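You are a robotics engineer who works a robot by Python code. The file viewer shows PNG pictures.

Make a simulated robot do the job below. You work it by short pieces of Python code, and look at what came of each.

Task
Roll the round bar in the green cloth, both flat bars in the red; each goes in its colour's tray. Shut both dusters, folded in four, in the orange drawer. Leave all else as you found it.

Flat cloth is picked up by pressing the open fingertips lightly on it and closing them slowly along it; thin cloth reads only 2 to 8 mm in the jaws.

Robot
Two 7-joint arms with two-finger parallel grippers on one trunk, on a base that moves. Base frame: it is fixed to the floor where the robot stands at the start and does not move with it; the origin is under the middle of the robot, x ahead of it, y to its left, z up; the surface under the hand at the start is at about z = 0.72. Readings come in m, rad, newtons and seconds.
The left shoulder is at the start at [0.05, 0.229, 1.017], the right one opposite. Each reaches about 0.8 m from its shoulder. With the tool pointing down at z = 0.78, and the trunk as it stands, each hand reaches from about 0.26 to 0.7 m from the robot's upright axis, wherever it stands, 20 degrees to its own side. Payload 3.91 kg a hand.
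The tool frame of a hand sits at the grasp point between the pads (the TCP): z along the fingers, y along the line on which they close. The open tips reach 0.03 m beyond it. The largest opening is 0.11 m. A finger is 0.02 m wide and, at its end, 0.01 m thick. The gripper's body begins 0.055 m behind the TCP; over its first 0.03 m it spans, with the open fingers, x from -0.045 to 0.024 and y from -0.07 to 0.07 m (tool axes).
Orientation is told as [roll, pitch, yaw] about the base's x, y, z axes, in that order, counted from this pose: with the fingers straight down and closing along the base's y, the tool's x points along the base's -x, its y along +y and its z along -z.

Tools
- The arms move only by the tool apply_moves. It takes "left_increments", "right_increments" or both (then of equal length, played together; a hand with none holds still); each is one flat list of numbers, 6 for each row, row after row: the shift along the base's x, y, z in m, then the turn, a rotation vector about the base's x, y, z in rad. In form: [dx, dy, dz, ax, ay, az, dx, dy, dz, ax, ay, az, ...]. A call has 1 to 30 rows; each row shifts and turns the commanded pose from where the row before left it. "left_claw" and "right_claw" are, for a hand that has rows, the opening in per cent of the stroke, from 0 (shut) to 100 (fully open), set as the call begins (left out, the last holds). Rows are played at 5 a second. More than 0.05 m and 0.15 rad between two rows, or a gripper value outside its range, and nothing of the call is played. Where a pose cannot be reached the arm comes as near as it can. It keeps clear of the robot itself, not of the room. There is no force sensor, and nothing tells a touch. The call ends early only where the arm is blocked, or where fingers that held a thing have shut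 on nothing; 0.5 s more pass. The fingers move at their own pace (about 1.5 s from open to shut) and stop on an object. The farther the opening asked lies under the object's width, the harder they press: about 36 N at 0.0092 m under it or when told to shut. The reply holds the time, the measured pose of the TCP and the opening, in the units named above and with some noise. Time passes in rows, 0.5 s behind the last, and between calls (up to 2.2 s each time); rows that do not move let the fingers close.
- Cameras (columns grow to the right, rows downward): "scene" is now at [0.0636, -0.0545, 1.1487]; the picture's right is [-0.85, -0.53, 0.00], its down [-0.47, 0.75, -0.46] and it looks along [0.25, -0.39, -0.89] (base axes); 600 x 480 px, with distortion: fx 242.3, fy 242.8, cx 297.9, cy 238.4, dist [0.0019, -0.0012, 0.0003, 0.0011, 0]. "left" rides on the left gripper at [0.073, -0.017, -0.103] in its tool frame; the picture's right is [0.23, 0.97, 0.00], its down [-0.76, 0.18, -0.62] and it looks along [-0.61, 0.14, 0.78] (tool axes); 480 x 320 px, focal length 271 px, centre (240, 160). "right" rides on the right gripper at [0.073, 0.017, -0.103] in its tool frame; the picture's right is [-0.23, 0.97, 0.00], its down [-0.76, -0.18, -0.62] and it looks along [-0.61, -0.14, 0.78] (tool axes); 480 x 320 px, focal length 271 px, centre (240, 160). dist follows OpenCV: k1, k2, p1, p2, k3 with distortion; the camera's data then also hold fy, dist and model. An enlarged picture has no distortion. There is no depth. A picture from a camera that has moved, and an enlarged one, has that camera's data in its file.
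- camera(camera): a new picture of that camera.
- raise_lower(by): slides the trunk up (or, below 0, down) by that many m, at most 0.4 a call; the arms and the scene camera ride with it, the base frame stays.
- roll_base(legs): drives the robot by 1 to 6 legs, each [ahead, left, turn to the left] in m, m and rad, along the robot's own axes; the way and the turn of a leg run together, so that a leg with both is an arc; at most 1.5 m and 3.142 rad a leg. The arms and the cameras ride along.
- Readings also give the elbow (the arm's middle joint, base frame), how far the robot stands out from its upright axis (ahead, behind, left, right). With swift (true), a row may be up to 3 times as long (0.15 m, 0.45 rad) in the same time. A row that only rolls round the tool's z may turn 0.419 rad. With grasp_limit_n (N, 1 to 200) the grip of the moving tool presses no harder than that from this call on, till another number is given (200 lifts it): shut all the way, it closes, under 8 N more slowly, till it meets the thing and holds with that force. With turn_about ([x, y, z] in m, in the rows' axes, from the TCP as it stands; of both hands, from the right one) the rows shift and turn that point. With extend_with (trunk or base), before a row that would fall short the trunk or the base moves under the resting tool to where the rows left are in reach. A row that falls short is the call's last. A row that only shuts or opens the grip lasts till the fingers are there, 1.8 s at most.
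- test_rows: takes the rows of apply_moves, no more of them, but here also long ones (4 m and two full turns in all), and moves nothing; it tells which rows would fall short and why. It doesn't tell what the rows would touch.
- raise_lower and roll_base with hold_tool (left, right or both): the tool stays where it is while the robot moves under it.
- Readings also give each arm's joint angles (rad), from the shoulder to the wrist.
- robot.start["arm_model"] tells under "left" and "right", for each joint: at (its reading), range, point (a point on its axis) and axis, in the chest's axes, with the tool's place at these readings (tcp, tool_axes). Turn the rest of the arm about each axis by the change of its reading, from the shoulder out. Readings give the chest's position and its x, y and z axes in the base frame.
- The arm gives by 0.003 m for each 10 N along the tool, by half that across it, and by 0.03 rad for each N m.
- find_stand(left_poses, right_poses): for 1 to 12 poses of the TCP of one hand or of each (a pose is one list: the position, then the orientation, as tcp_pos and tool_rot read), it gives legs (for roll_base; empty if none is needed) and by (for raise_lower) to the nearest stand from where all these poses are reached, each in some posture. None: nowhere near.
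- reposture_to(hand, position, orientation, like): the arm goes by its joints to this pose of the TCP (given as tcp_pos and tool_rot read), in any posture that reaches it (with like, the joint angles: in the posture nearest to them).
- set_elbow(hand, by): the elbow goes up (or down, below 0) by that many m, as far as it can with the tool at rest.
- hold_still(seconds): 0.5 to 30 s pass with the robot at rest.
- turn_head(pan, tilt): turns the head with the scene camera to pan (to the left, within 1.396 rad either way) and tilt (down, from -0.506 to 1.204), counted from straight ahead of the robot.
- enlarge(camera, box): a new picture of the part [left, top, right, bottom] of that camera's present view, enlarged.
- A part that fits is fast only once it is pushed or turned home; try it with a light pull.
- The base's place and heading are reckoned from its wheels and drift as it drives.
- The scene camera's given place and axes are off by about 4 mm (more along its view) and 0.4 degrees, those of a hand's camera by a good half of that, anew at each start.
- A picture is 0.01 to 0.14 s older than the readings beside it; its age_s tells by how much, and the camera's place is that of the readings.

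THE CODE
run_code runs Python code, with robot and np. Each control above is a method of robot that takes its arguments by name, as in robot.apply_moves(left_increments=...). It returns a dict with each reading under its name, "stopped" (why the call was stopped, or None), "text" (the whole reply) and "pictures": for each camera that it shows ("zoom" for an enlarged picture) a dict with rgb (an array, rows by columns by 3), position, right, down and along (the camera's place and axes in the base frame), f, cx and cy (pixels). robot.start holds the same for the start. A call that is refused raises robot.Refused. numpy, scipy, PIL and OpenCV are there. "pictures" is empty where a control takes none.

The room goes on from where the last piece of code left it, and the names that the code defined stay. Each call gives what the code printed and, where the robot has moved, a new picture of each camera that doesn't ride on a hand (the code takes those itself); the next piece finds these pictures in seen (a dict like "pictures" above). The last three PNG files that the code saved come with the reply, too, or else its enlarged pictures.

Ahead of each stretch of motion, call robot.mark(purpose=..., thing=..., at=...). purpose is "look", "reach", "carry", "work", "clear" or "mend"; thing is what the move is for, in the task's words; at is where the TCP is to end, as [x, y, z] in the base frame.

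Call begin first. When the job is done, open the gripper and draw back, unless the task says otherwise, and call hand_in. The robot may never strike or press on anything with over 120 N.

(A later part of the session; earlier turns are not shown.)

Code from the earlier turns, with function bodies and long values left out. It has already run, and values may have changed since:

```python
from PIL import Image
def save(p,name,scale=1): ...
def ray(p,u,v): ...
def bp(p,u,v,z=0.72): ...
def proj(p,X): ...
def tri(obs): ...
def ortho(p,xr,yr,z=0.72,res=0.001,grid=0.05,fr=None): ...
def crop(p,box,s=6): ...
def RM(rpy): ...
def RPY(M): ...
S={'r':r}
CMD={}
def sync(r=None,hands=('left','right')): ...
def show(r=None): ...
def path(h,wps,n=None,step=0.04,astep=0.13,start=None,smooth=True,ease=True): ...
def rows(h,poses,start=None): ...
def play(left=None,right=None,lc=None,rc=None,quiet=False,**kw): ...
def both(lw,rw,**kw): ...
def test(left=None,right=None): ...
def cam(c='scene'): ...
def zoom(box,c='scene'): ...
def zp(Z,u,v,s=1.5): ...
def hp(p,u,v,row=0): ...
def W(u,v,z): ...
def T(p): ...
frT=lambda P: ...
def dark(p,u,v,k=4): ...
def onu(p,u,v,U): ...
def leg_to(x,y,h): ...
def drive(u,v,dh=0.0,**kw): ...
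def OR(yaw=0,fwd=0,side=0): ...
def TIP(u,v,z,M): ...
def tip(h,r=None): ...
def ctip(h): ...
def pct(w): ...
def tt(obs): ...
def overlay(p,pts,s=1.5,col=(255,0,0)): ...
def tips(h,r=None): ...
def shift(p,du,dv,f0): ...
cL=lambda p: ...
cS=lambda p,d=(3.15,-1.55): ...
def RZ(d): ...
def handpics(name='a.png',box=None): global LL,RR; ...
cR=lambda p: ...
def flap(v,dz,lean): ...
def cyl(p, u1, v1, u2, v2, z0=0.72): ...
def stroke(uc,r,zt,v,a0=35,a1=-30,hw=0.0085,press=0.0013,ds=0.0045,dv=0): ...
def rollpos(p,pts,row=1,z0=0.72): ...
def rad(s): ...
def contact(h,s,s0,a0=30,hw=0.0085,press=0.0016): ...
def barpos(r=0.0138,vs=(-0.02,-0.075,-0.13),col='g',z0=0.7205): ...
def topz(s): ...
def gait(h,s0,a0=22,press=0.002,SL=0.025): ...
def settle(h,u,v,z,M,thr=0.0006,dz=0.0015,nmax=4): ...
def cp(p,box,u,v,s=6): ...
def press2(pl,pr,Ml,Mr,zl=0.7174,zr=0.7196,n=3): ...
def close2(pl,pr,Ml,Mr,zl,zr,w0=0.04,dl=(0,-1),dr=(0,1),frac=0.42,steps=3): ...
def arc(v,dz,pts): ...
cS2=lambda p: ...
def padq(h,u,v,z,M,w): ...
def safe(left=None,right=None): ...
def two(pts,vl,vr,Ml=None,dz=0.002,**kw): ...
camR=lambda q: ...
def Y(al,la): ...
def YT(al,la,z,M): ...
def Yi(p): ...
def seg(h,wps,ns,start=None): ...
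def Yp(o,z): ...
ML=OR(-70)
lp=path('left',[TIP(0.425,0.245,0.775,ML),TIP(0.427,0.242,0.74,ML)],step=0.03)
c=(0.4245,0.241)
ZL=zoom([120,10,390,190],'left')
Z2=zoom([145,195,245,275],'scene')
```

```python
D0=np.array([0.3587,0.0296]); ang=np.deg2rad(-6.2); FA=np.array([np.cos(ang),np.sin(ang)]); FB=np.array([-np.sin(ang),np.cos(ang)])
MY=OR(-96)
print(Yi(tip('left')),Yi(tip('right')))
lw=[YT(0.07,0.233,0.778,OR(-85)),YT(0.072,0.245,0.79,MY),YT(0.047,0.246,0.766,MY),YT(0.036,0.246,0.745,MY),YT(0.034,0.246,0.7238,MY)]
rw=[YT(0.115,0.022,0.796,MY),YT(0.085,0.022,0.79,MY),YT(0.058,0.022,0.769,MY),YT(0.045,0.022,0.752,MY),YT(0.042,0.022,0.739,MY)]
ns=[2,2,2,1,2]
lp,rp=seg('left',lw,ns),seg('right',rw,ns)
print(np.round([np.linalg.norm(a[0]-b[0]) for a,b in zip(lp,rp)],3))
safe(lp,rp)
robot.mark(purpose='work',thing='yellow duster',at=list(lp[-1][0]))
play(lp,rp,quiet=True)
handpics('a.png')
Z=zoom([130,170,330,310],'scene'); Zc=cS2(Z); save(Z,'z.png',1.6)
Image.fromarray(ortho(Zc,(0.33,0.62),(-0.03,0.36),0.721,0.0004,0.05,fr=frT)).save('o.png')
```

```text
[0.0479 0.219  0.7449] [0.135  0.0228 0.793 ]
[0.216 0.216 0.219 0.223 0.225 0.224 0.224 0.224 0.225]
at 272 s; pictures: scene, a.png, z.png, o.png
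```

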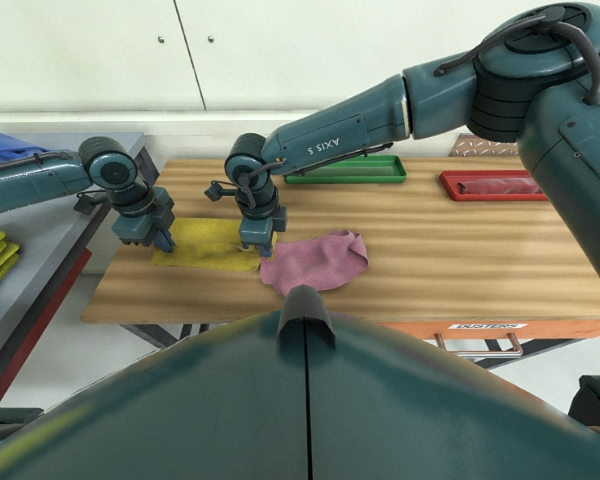

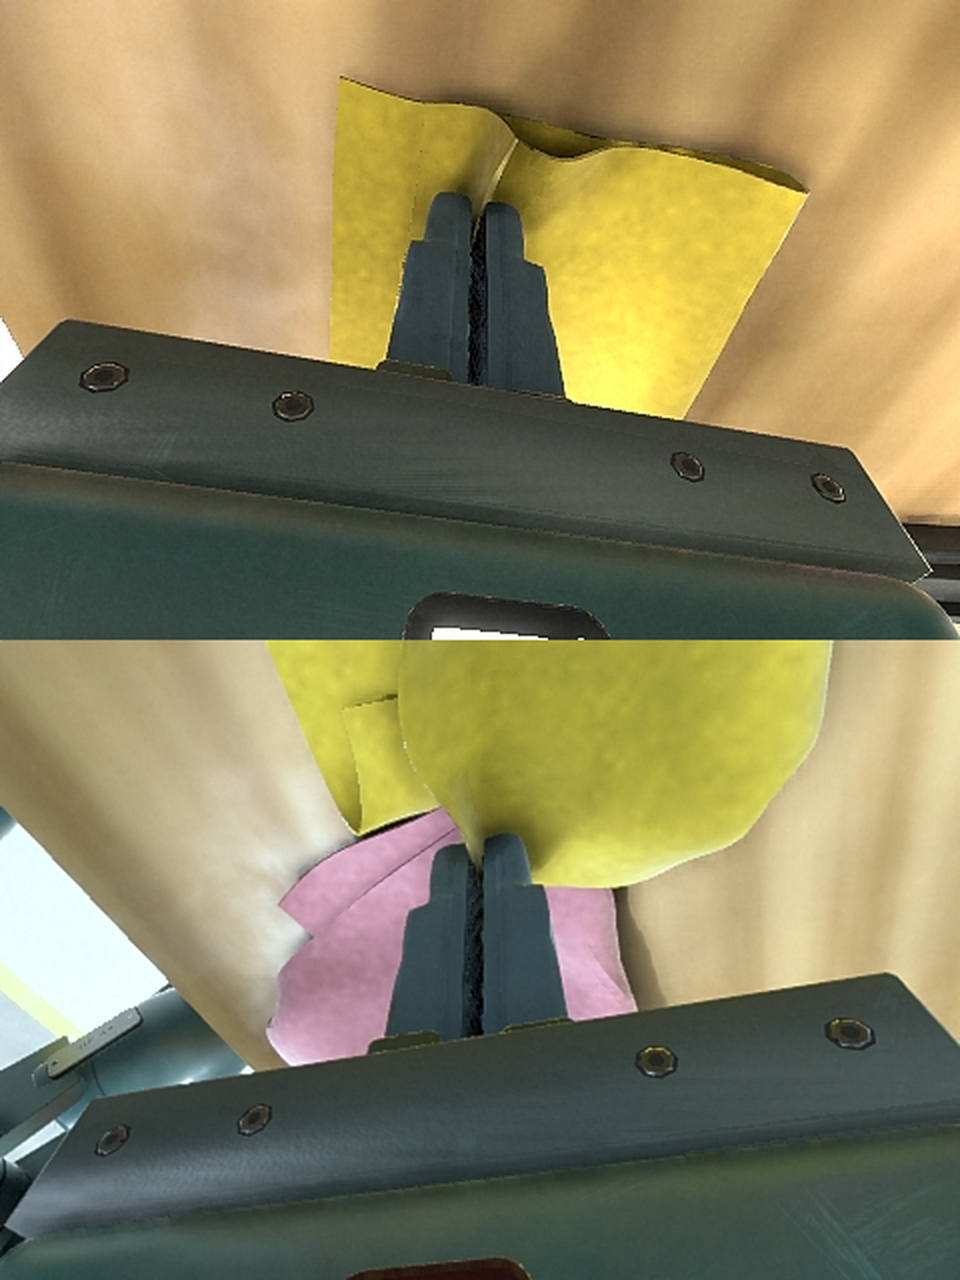

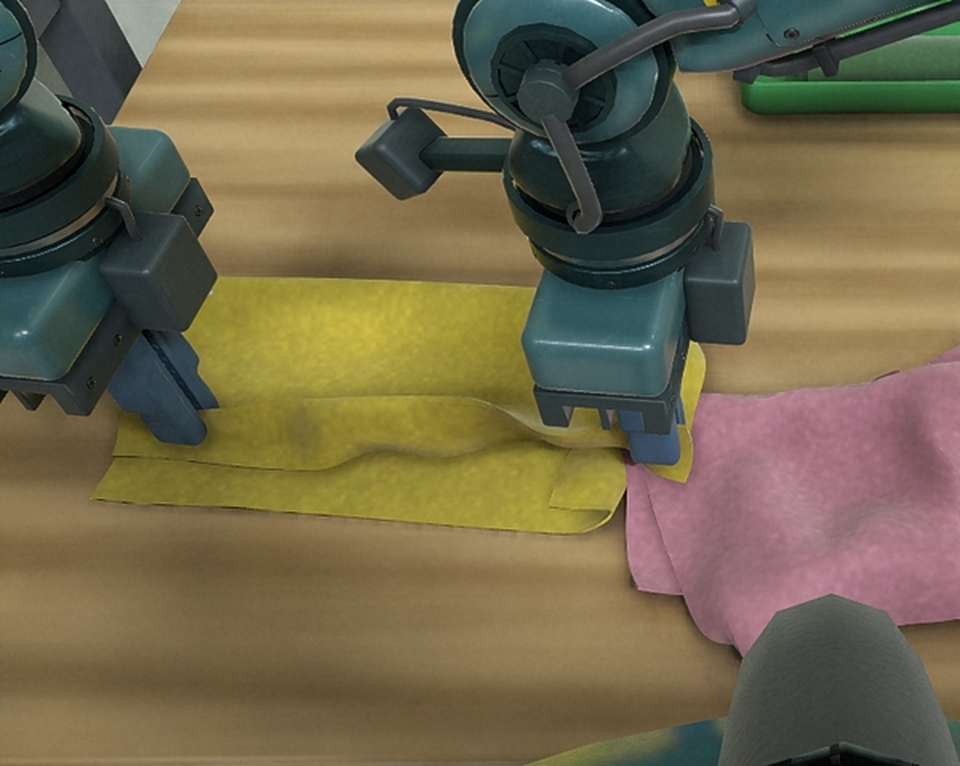

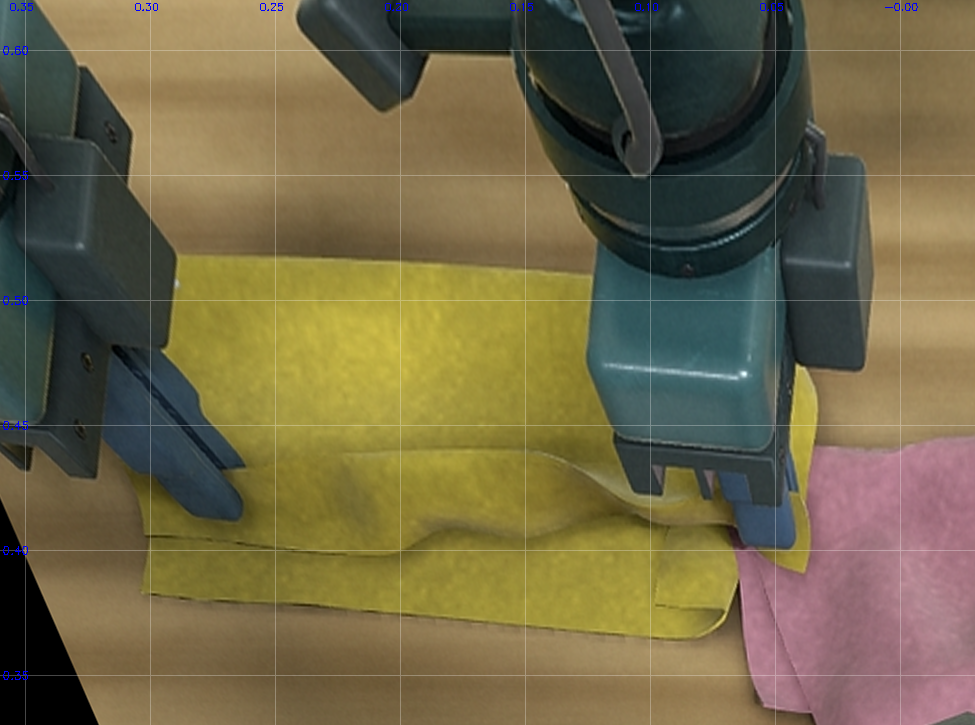

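```python
MK=OR(-96,-32); MK2=OR(-96,-8)
lw=[YT(0.045,0.246,0.765,OR(-96,-20)),YT(0.031,0.246,0.75,MK),YT(0.026,0.246,0.732,OR(-96,-22)),YT(0.027,0.246,0.7245,OR(-96,-4))]
rw=[YT(0.052,0.022,0.775,OR(-96,-20)),YT(0.036,0.022,0.762,MK),YT(0.030,0.022,0.745,OR(-96,-24)),YT(0.032,0.022,0.737,MK2)]
ns=[3,2,2,3]
lp,rp=seg('left',lw,ns),seg('right',rw,ns)
safe(lp,rp)
robot.mark(purpose='mend',thing='yellow duster',at=list(lp[-1][0]))
play(lp,rp,quiet=True)
handpics('a.png')
Z=zoom([130,170,330,310],'scene'); Zc=cS2(Z); save(Z,'z.png',1.6)
Image.fromarray(ortho(Zc,(0.33,0.62),(-0.03,0.36),0.721,0.0004,0.05,fr=frT)).save('o.png')
```

```text
at 275 s; pictures: scene, a.png, z.png, o.png
```

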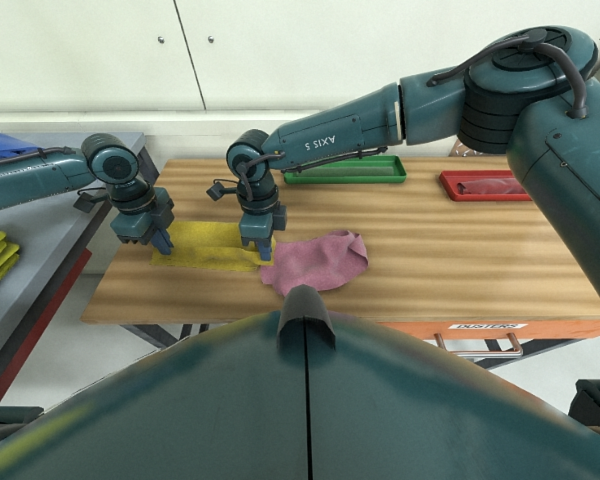

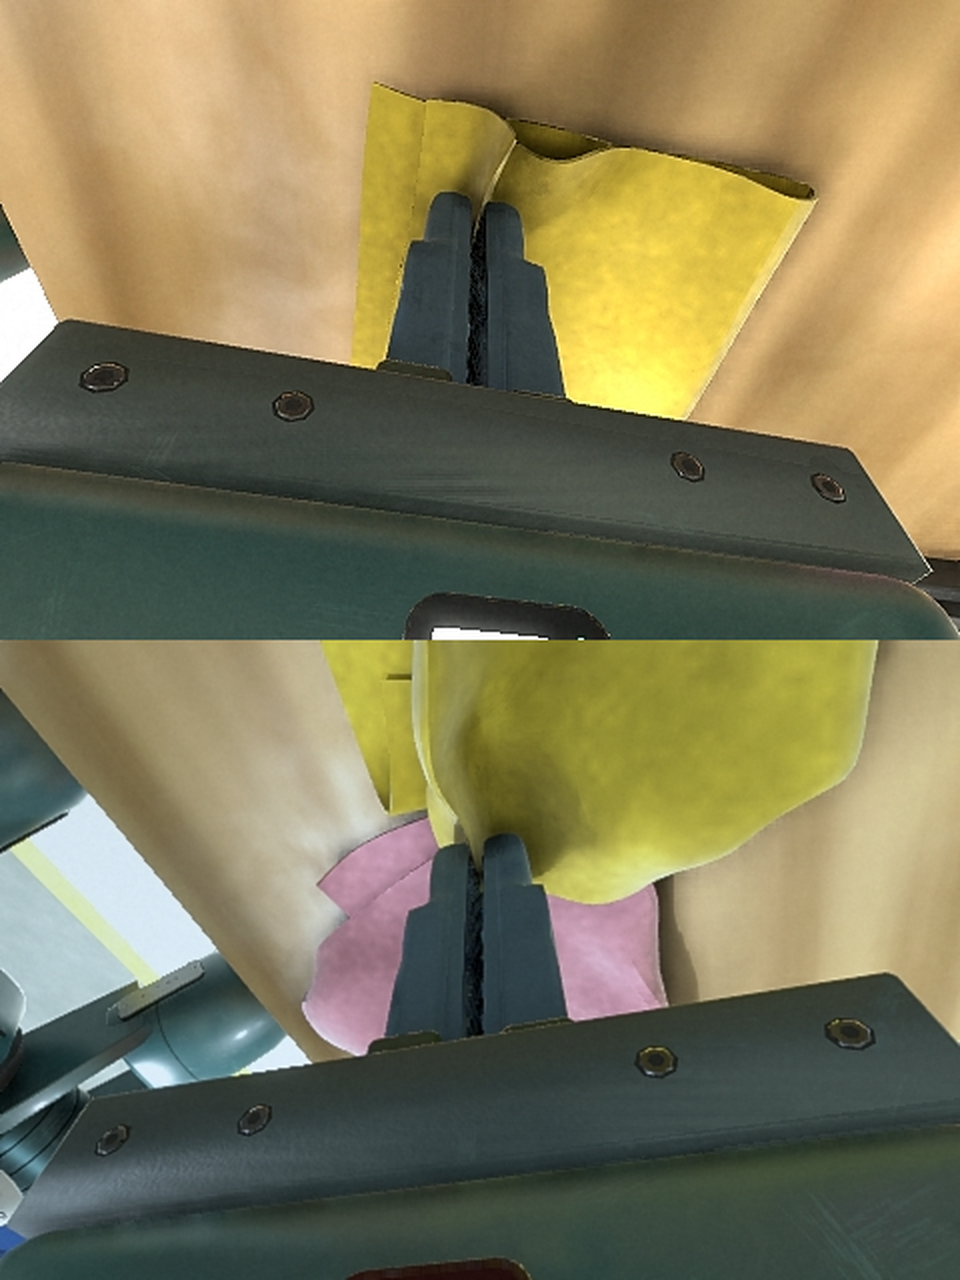

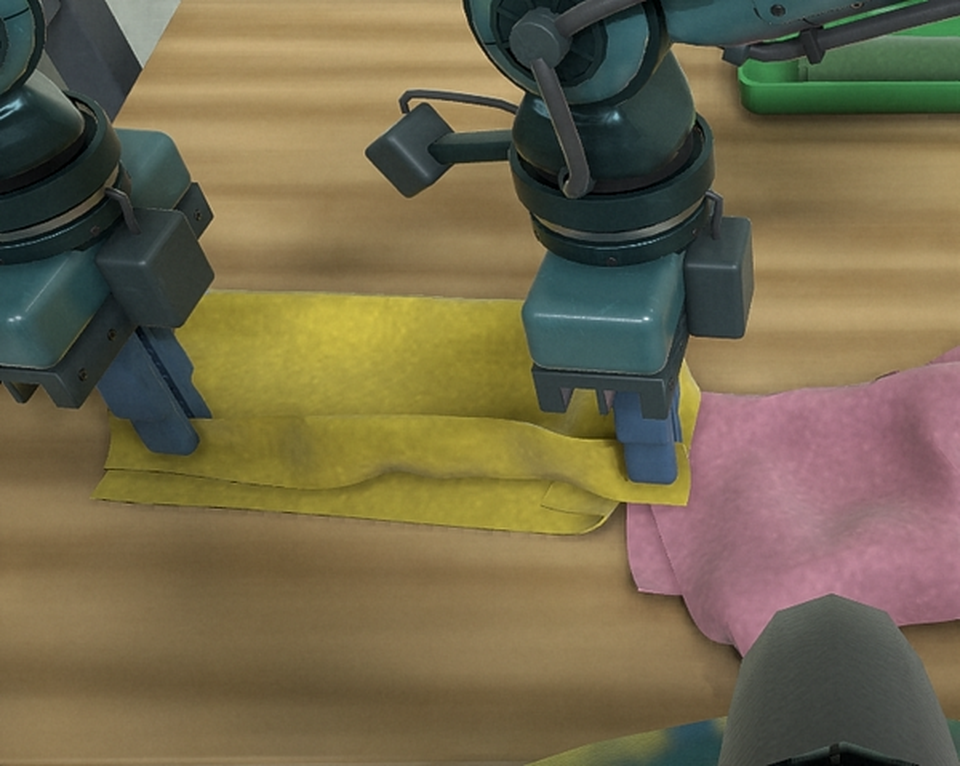

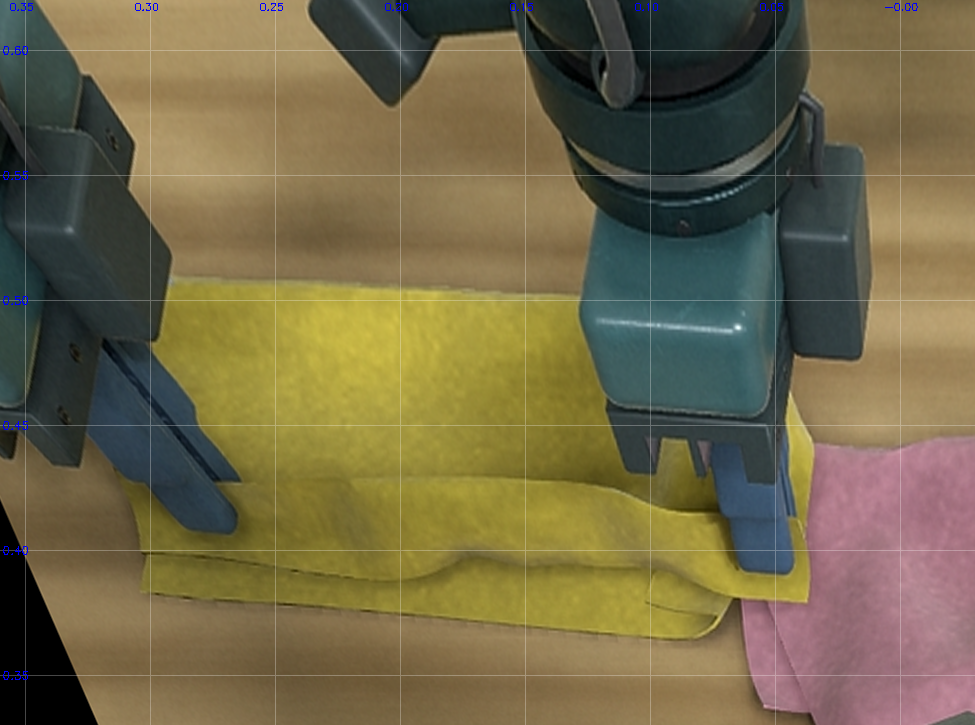

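```python
Ml=OR(-96,-4)
lp=seg('left',[YT(0.013,0.246,0.724,Ml)],[2]); lp+=[lp[-1]]; lp+=seg('left',[YT(0.012,0.24,0.77,MY),YT(0.02,0.22,0.82,MY)],[2,2],start=lp[-1])
rp=seg('right',[YT(0.014,0.022,0.735,MK2)],[2]); rp+=[rp[-1]]; rp+=seg('right',[YT(0.012,0.02,0.78,MY),YT(0.03,-0.04,0.83,MY)],[2,2],start=rp[-1])
safe(lp,rp)
robot.mark(purpose='clear',thing='yellow duster',at=list(lp[-1][0]))
play(lp,rp,lc=pct(0.034),rc=pct(0.04),quiet=True)
handpics('a.png')
Z=zoom([130,170,400,330],'scene'); Zc=cS2(Z); save(Z,'z.png',2)
```

```text
at 277 s; pictures: scene, a.png, z.png
```

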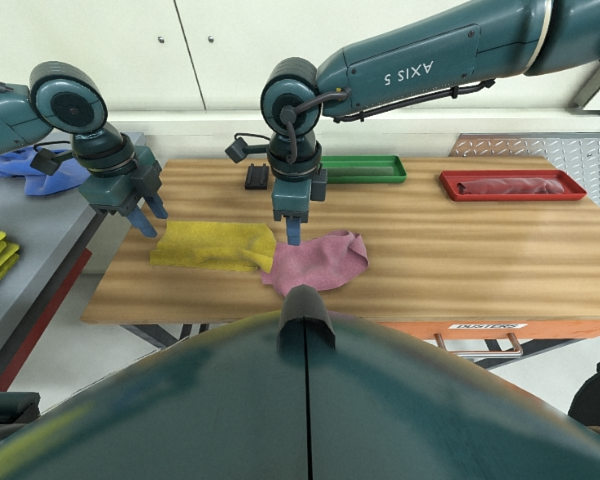

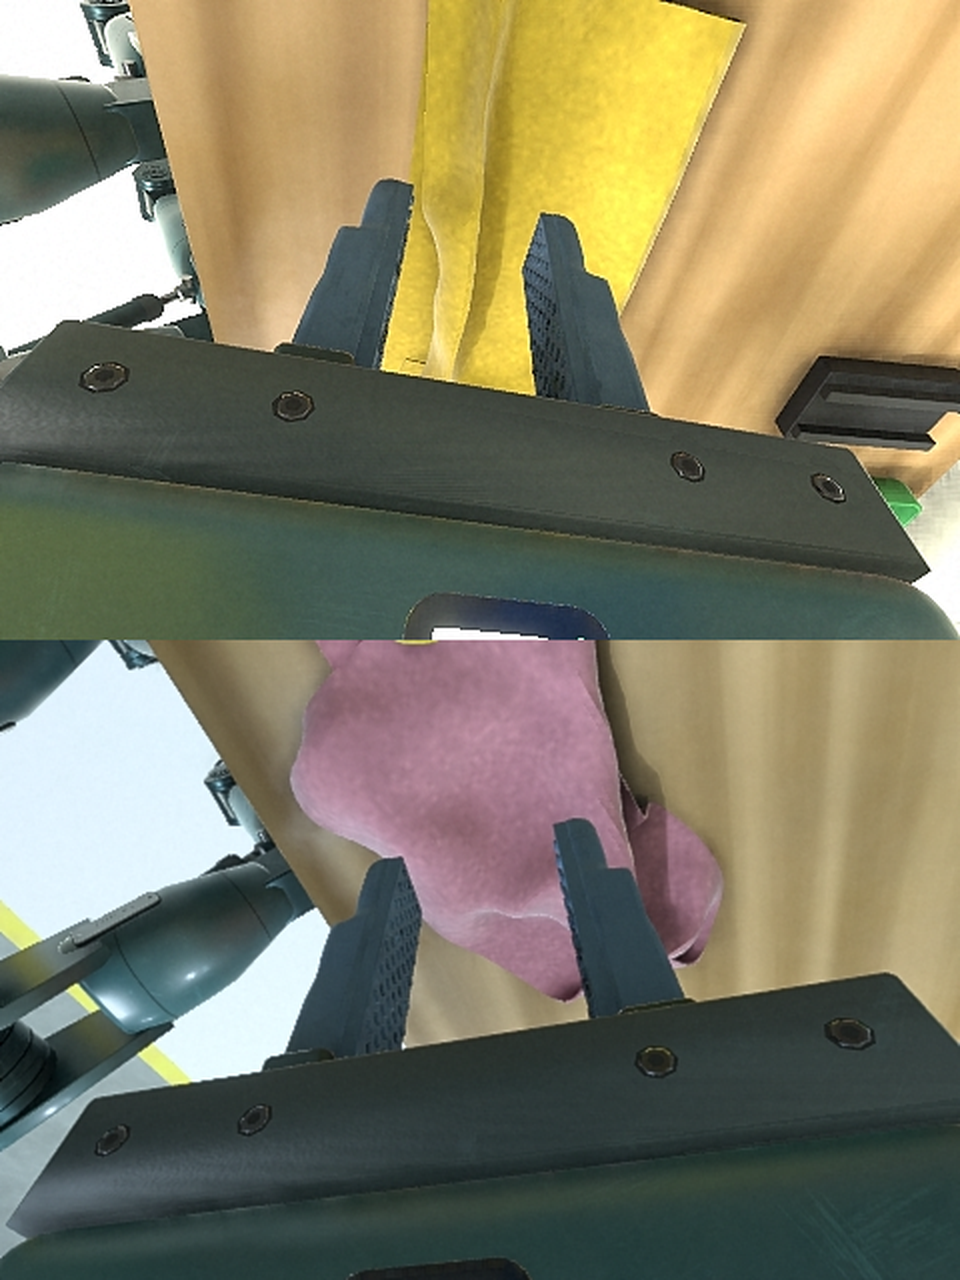

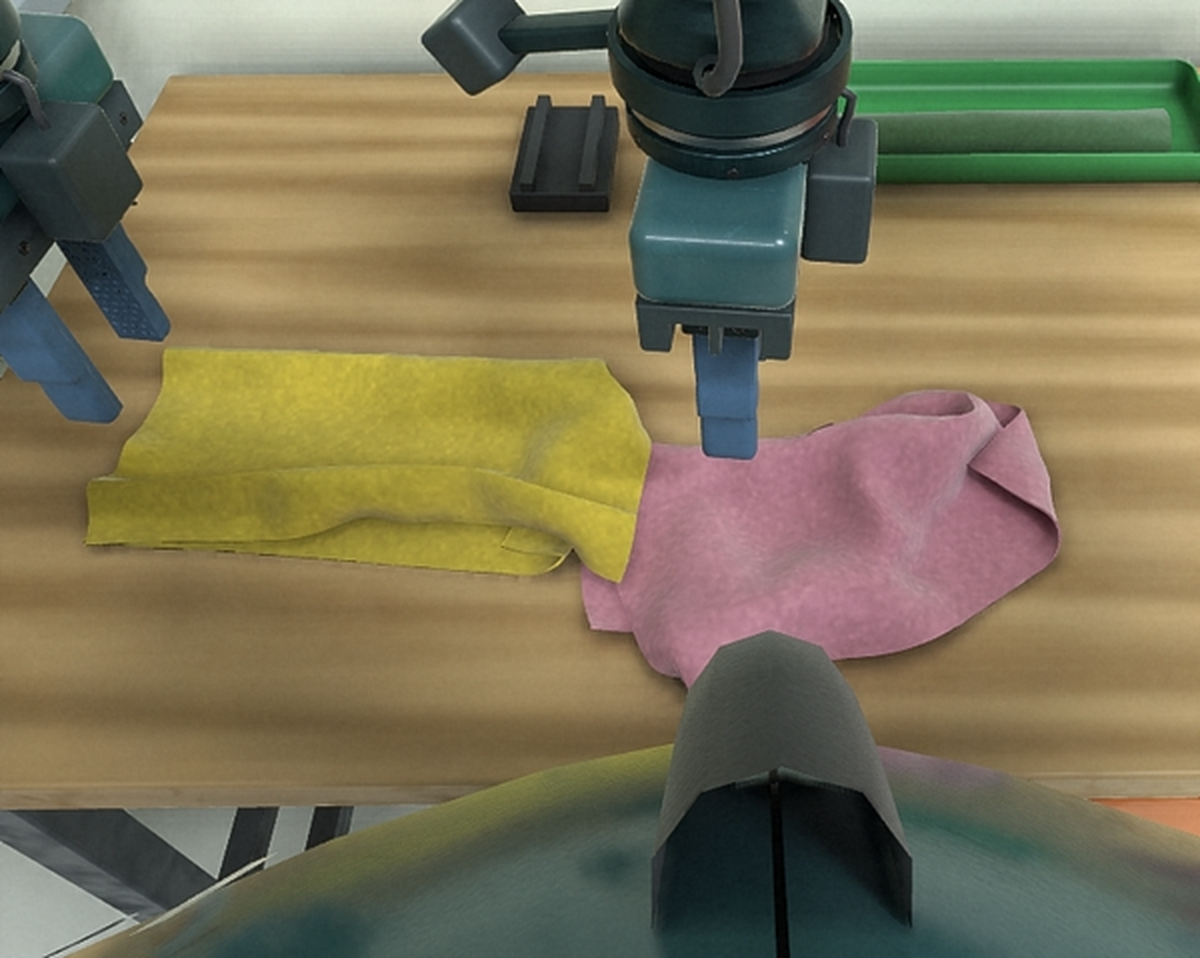

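```python
Z2=zoom([295,220,385,292],'scene'); save(Z2,'z2.png',1.8)
ZR=zoom([130,0,380,190],'right'); save(ZR,'zr.png',2.4)
Image.fromarray(ortho(Zc,(0.26,0.56),(-0.25,0.15),0.725,0.0004,0.05,fr=frT)).save('o.png')
```

```text
at 277 s; pictures: z2.png, zr.png, o.png
```

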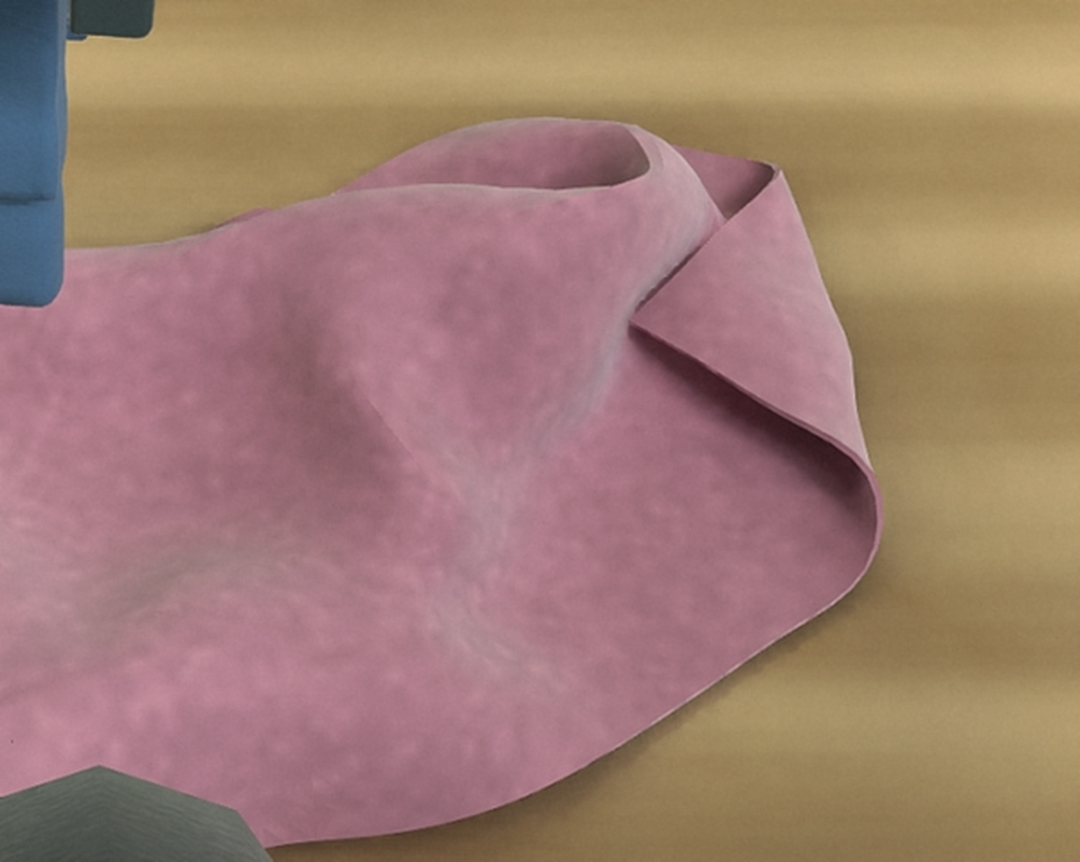

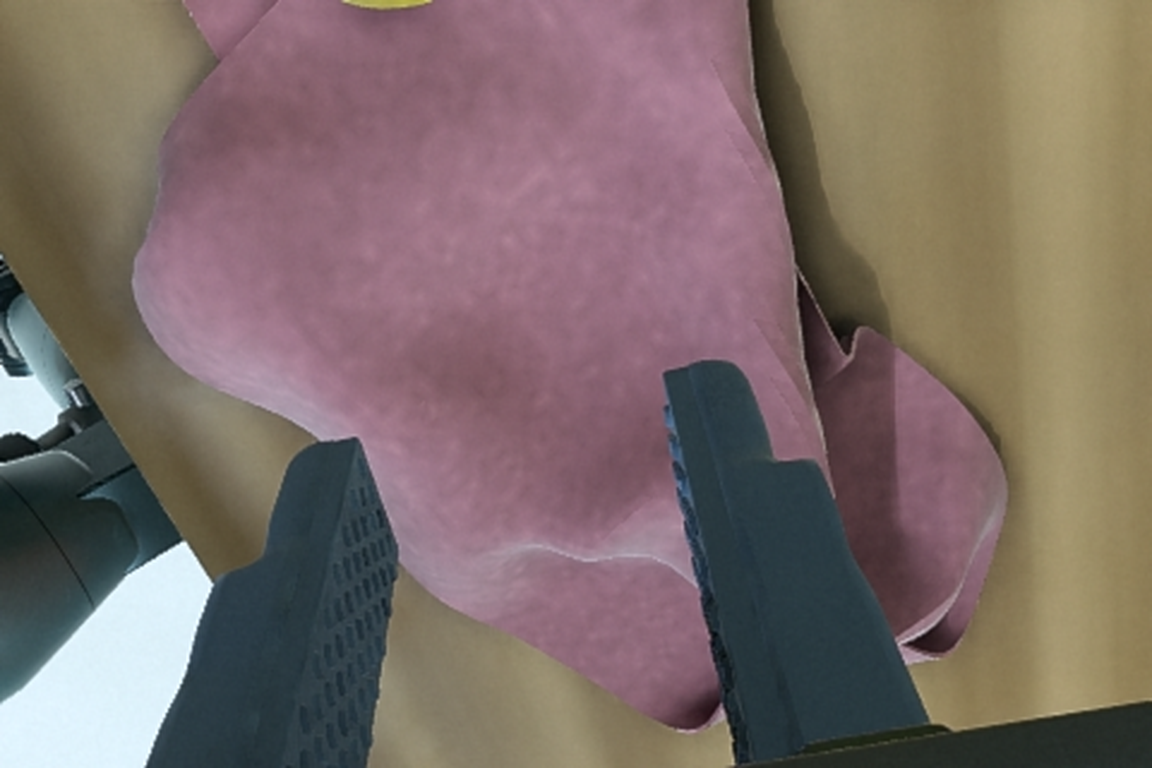

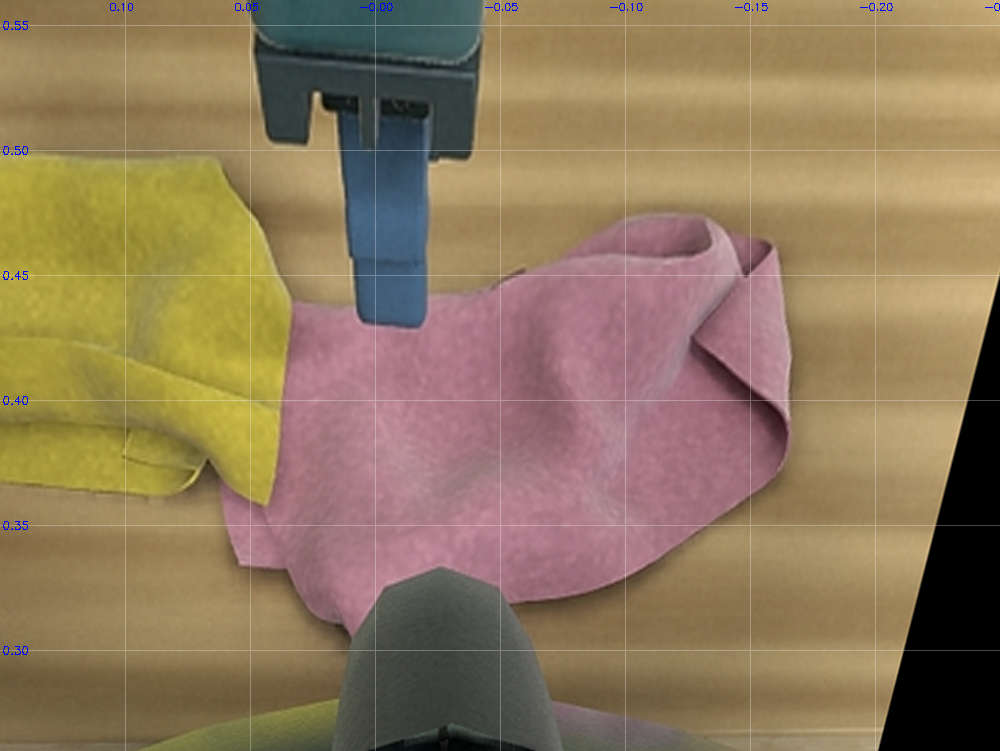

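```python
robot.mark(purpose='reach',thing='pink duster',at=list(W(0.31,-0.055,0.86)))
drive(-0.08,-0.06)
handpics('a.png')
Z=zoom([170,170,400,320],'scene'); Zc=cS2(Z); save(Z,'z.png',2)
Image.fromarray(ortho(Zc,(0.25,0.55),(-0.25,0.15),0.725,0.0004,0.05,fr=frT)).save('o.png')
```

```text
leg [-0.0826015086012882, -0.03984946302455804, 0.0002759054205760114]
t 278.0 stopped None
left [0.352  0.1466 0.8501] [-0.002  0.    -1.857] w 0.0343 elb [0.203 0.407 1.023] err [0. 0. 0.] q [ 1.62  1.1  -1.55  2.03  1.63 -1.62 -0.74]
right [ 0.2883 -0.1059  0.8601] [-3.000e-03 -1.000e-03 -1.855e+00] w 0.0406 elb [ 0.185 -0.374  1.138] err [0. 0. 0.] q [ 2.01  0.21 -1.92  1.8  -1.19  1.25 -0.02]
base [-0.0912, -0.0399, -0.18] chest [-0.0913, -0.0432, 1.0144]
at 278 s; pictures: scene, a.png, z.png, o.png
```

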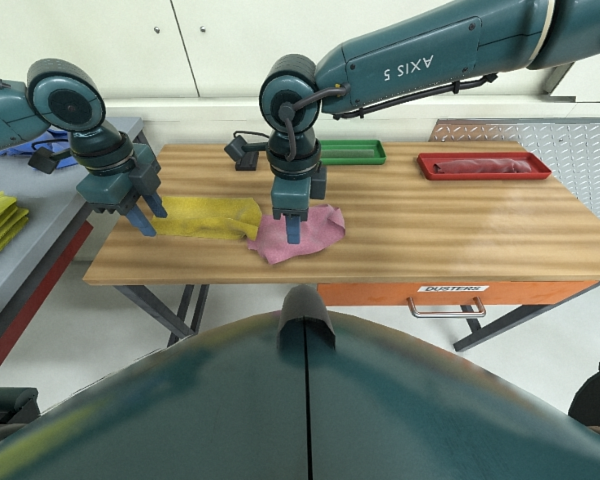

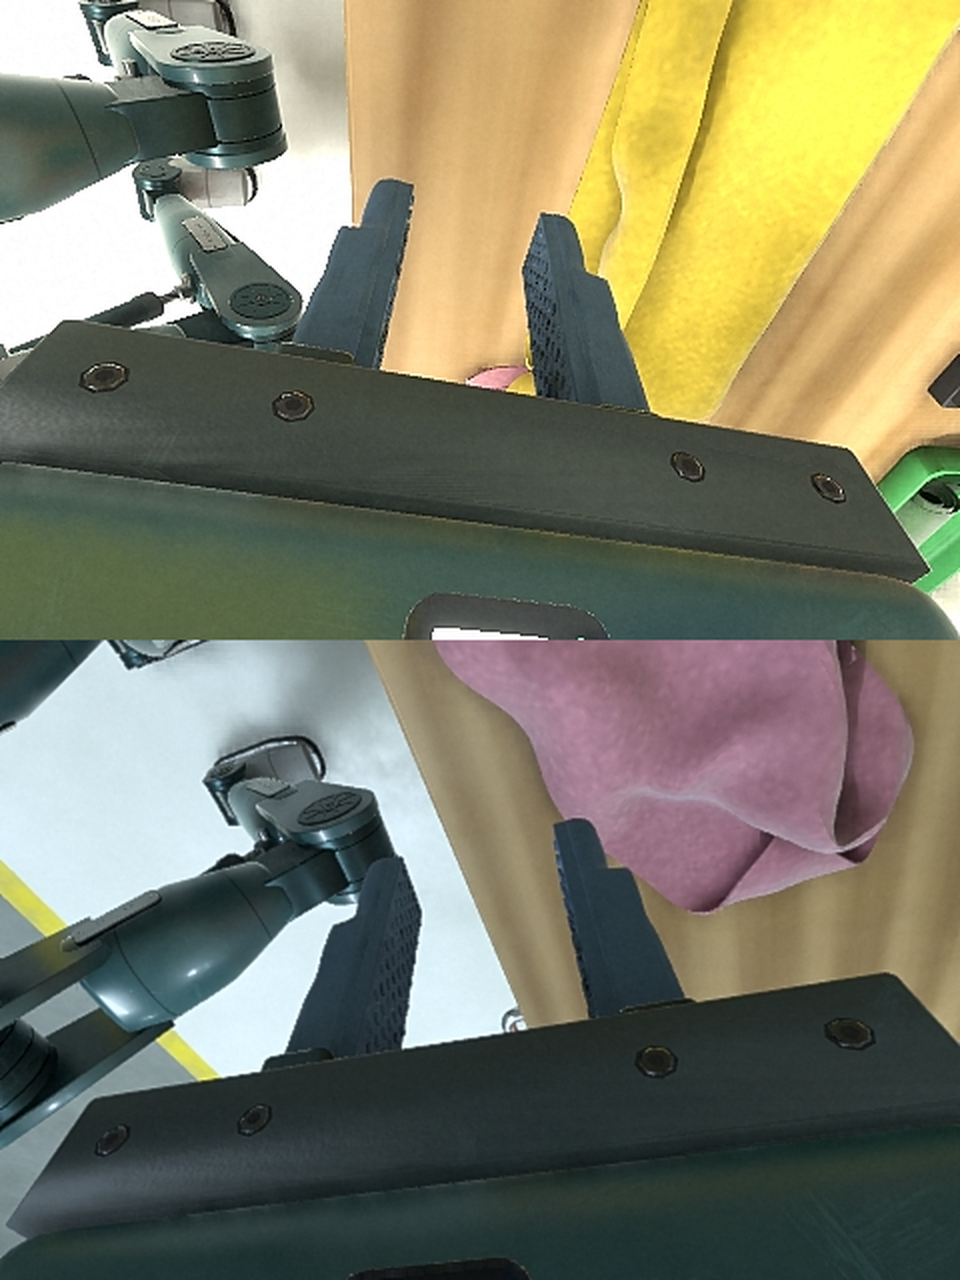

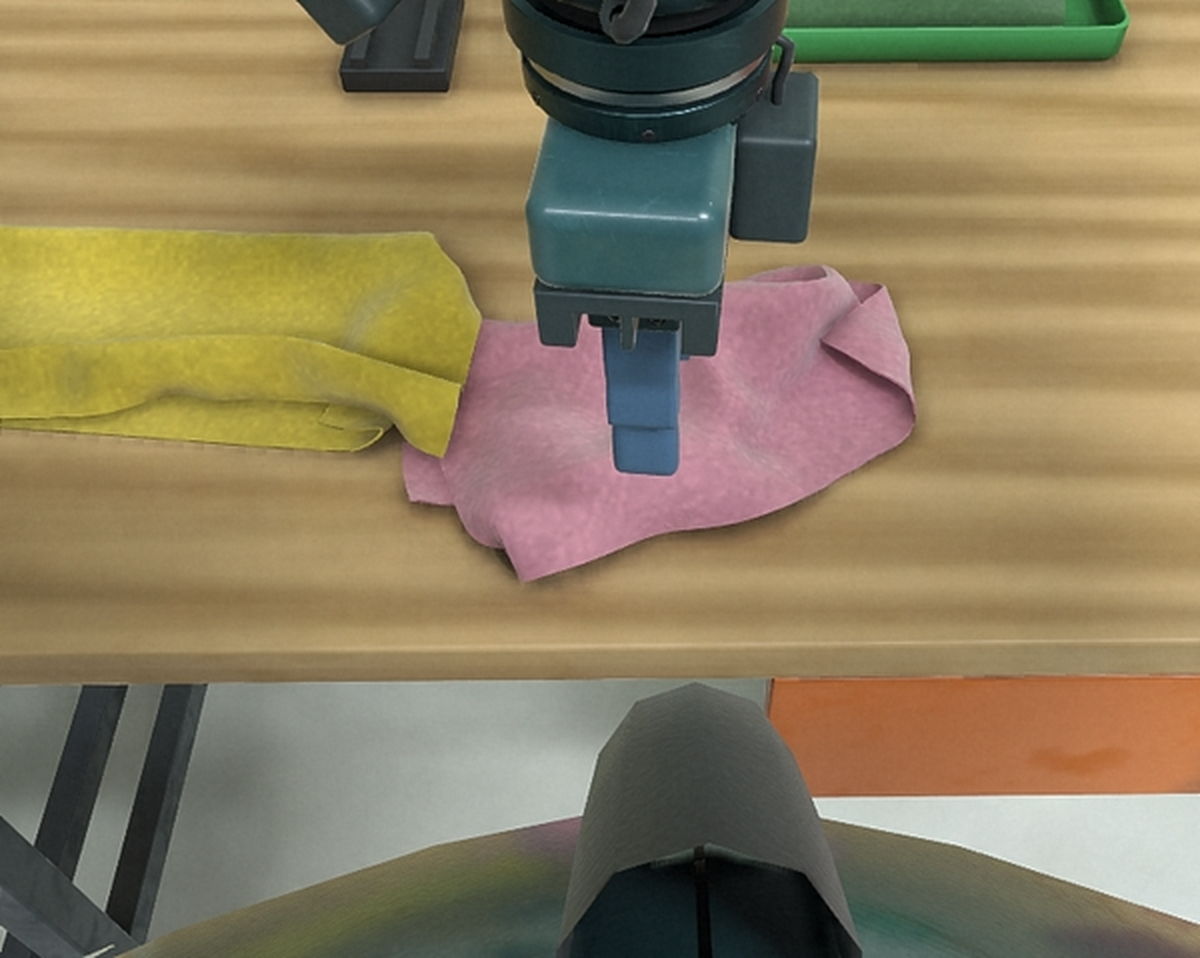

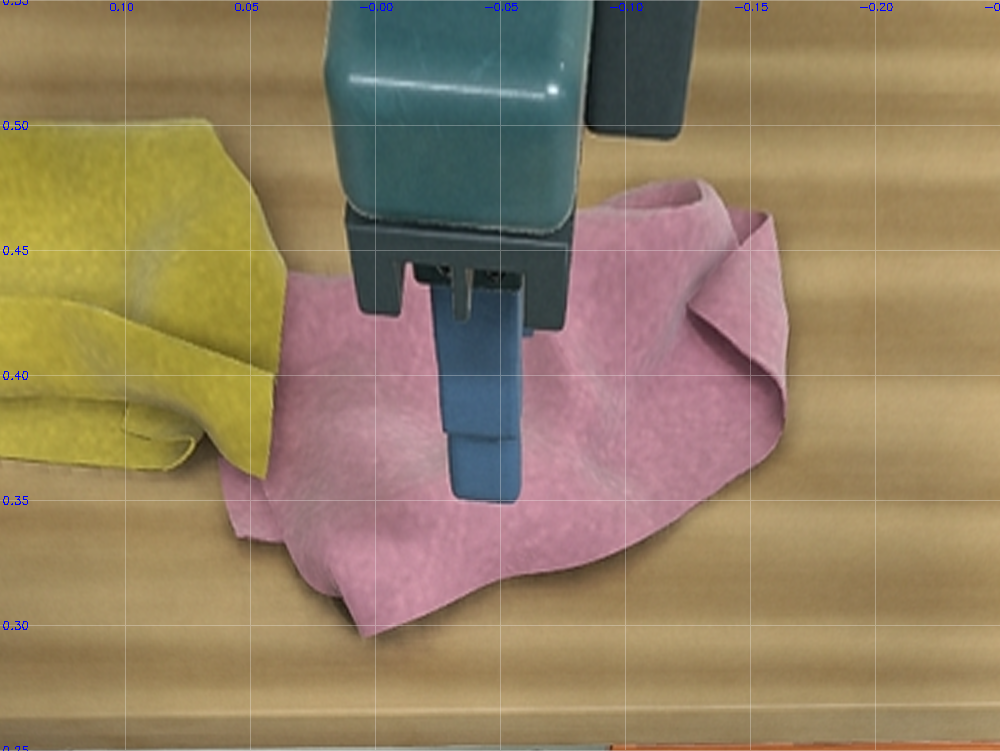

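```python
Z2=zoom([243,232,303,275],'scene'); save(Z2,'z2.png',1.8)
Z3=zoom([295,200,355,262],'scene'); save(Z3,'z3.png',1.6)
ZR=zoom([200,0,470,150],'right'); save(ZR,'zr.png',2.4)
```

```text
at 278 s; pictures: z2.png, z3.png, zr.png
```

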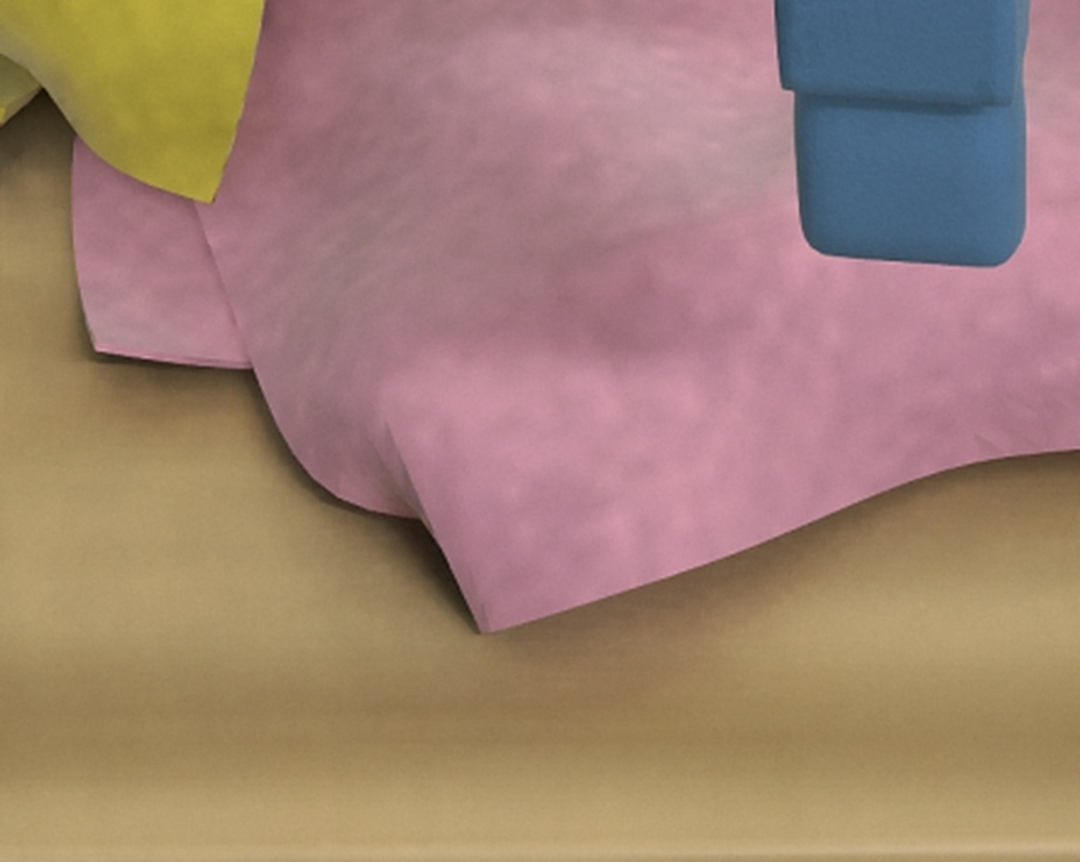

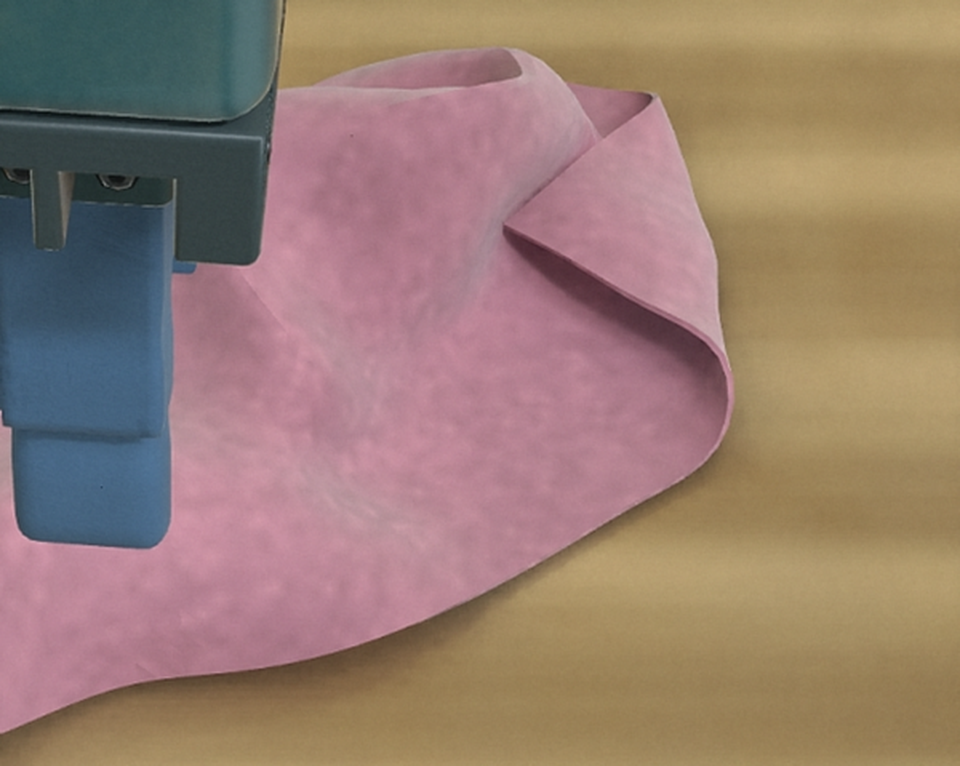

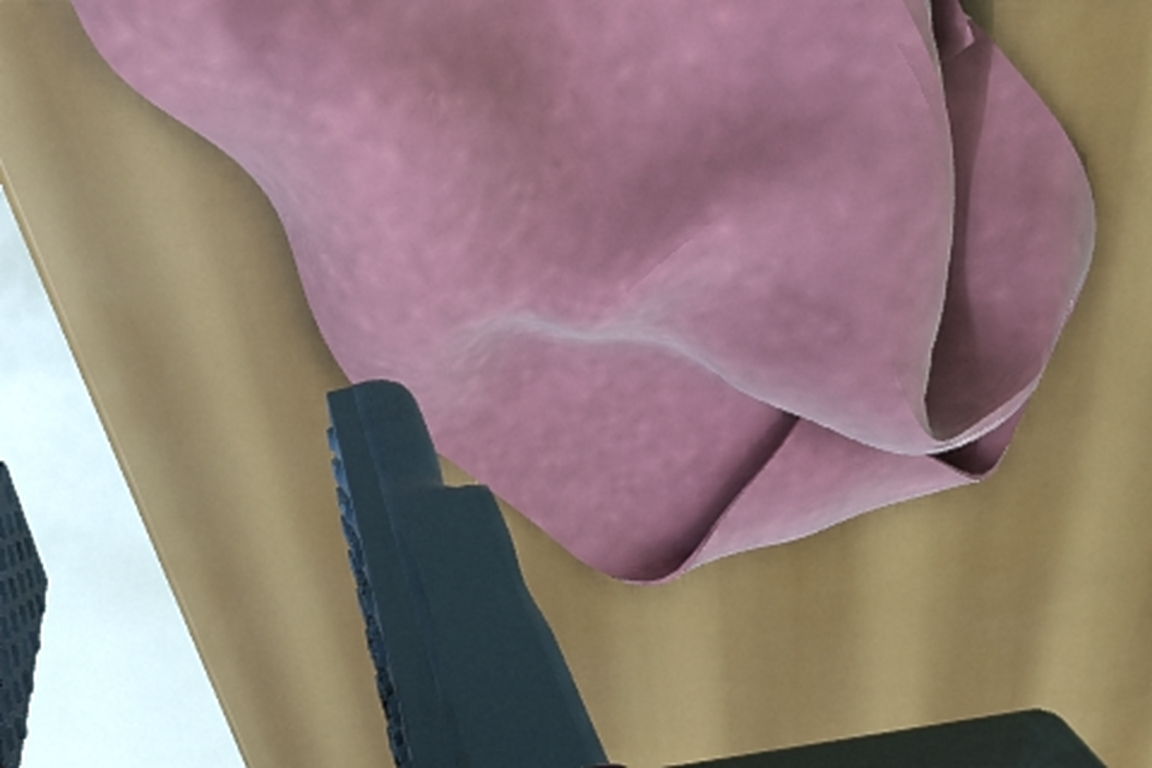

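```python
def curve3(pA,ptsA,sA,pB,ptsB,sB):
    B=np.array(ptsB,float); t=np.linspace(0,len(B)-1,200); Bd=np.stack([np.interp(t,np.arange(len(B)),B[:,k]) for k in (0,1)],-1)
    for a in ptsA:
        res=[tri([zp(pA,a[0],a[1],sA),zp(pB,b[0],b[1],sB)]) for b in Bd]
        i=int(np.argmin([np.max(r[1]) for r in res])); print(a,Bd[i].round(0),T(res[i][0]).round(3),np.round(np.max(res[i][1])*1000,1))
curve3(cS2(Z3),[(505,228),(600,280),(690,325),(725,365),(715,455),(600,527),(450,610)],1.6,cR(ZR),[(830,380),(797,417),(745,485),(700,550),(680,575),(650,583),(612,575),(560,540),(500,495),(440,450),(350,380)],2.4)
print('far fold',tt([zp(cS2(Z3),655,93,1.6),zp(cR(ZR),985,477,2.4)]))
print('heap top',tt([zp(cS2(Z3),521,72,1.6),zp(cR(ZR),935,440,2.4)]))
print('P2',T(bp(*zp(cS2(Z2),483,633,1.8),0.721)))
```

```text
(505, 228) [805. 408.] [ 0.414 -0.122  0.739] 0.0
(600, 280) [731. 505.] [ 0.397 -0.139  0.743] 0.0
(690, 325) [681. 574.] [ 0.385 -0.154  0.743] 0.3
(725, 365) [713. 531.] [ 0.402 -0.167  0.713] 0.0
(715, 455) [597. 565.] [ 0.371 -0.16   0.723] 0.0
(600, 527) [516. 507.] [ 0.355 -0.137  0.723] 0.1
(450, 610) [409. 426.] [ 0.336 -0.108  0.723] 0.3
far fold (array([ 0.4528, -0.1551,  0.736 ]), array([0.5, 0.5]))
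heap top (array([ 0.429 , -0.1234,  0.7636]), array([1.7, 1.7]))
P2 [0.29738255 0.00526376 0.721     ]
at 278 s; pictures: none, as the robot has not moved
```

```python
MR=OR(-75)
rw=[TIP(0.362,-0.122,0.772,MR),TIP(0.377,-0.132,0.731,MR),TIP(0.404,-0.158,0.7305,MR),TIP(0.418,-0.19,0.730,MR),TIP(0.416,-0.232,0.733,OR(-68)),TIP(0.405,-0.225,0.775,OR(-60))]
rp=seg('right',rw,[4,3,2,2,2,2])
ML=OR(-68)
lp=[CMD['left']]*7+path('left',[TIP(0.325,0.06,0.795,OR(-78)),TIP(0.322,-0.008,0.765,ML)],n=8)
safe(lp,rp)
robot.mark(purpose='work',thing='pink duster',at=list(rp[-1][0]))
play(lp,rp,lc=pct(0.042),rc=0,quiet=True)
handpics('a.png')
Z=zoom([220,170,420,300],'scene'); Zc=cS2(Z); save(Z,'z.png',2)
```

```text
at 281 s; pictures: scene, a.png, z.png
```

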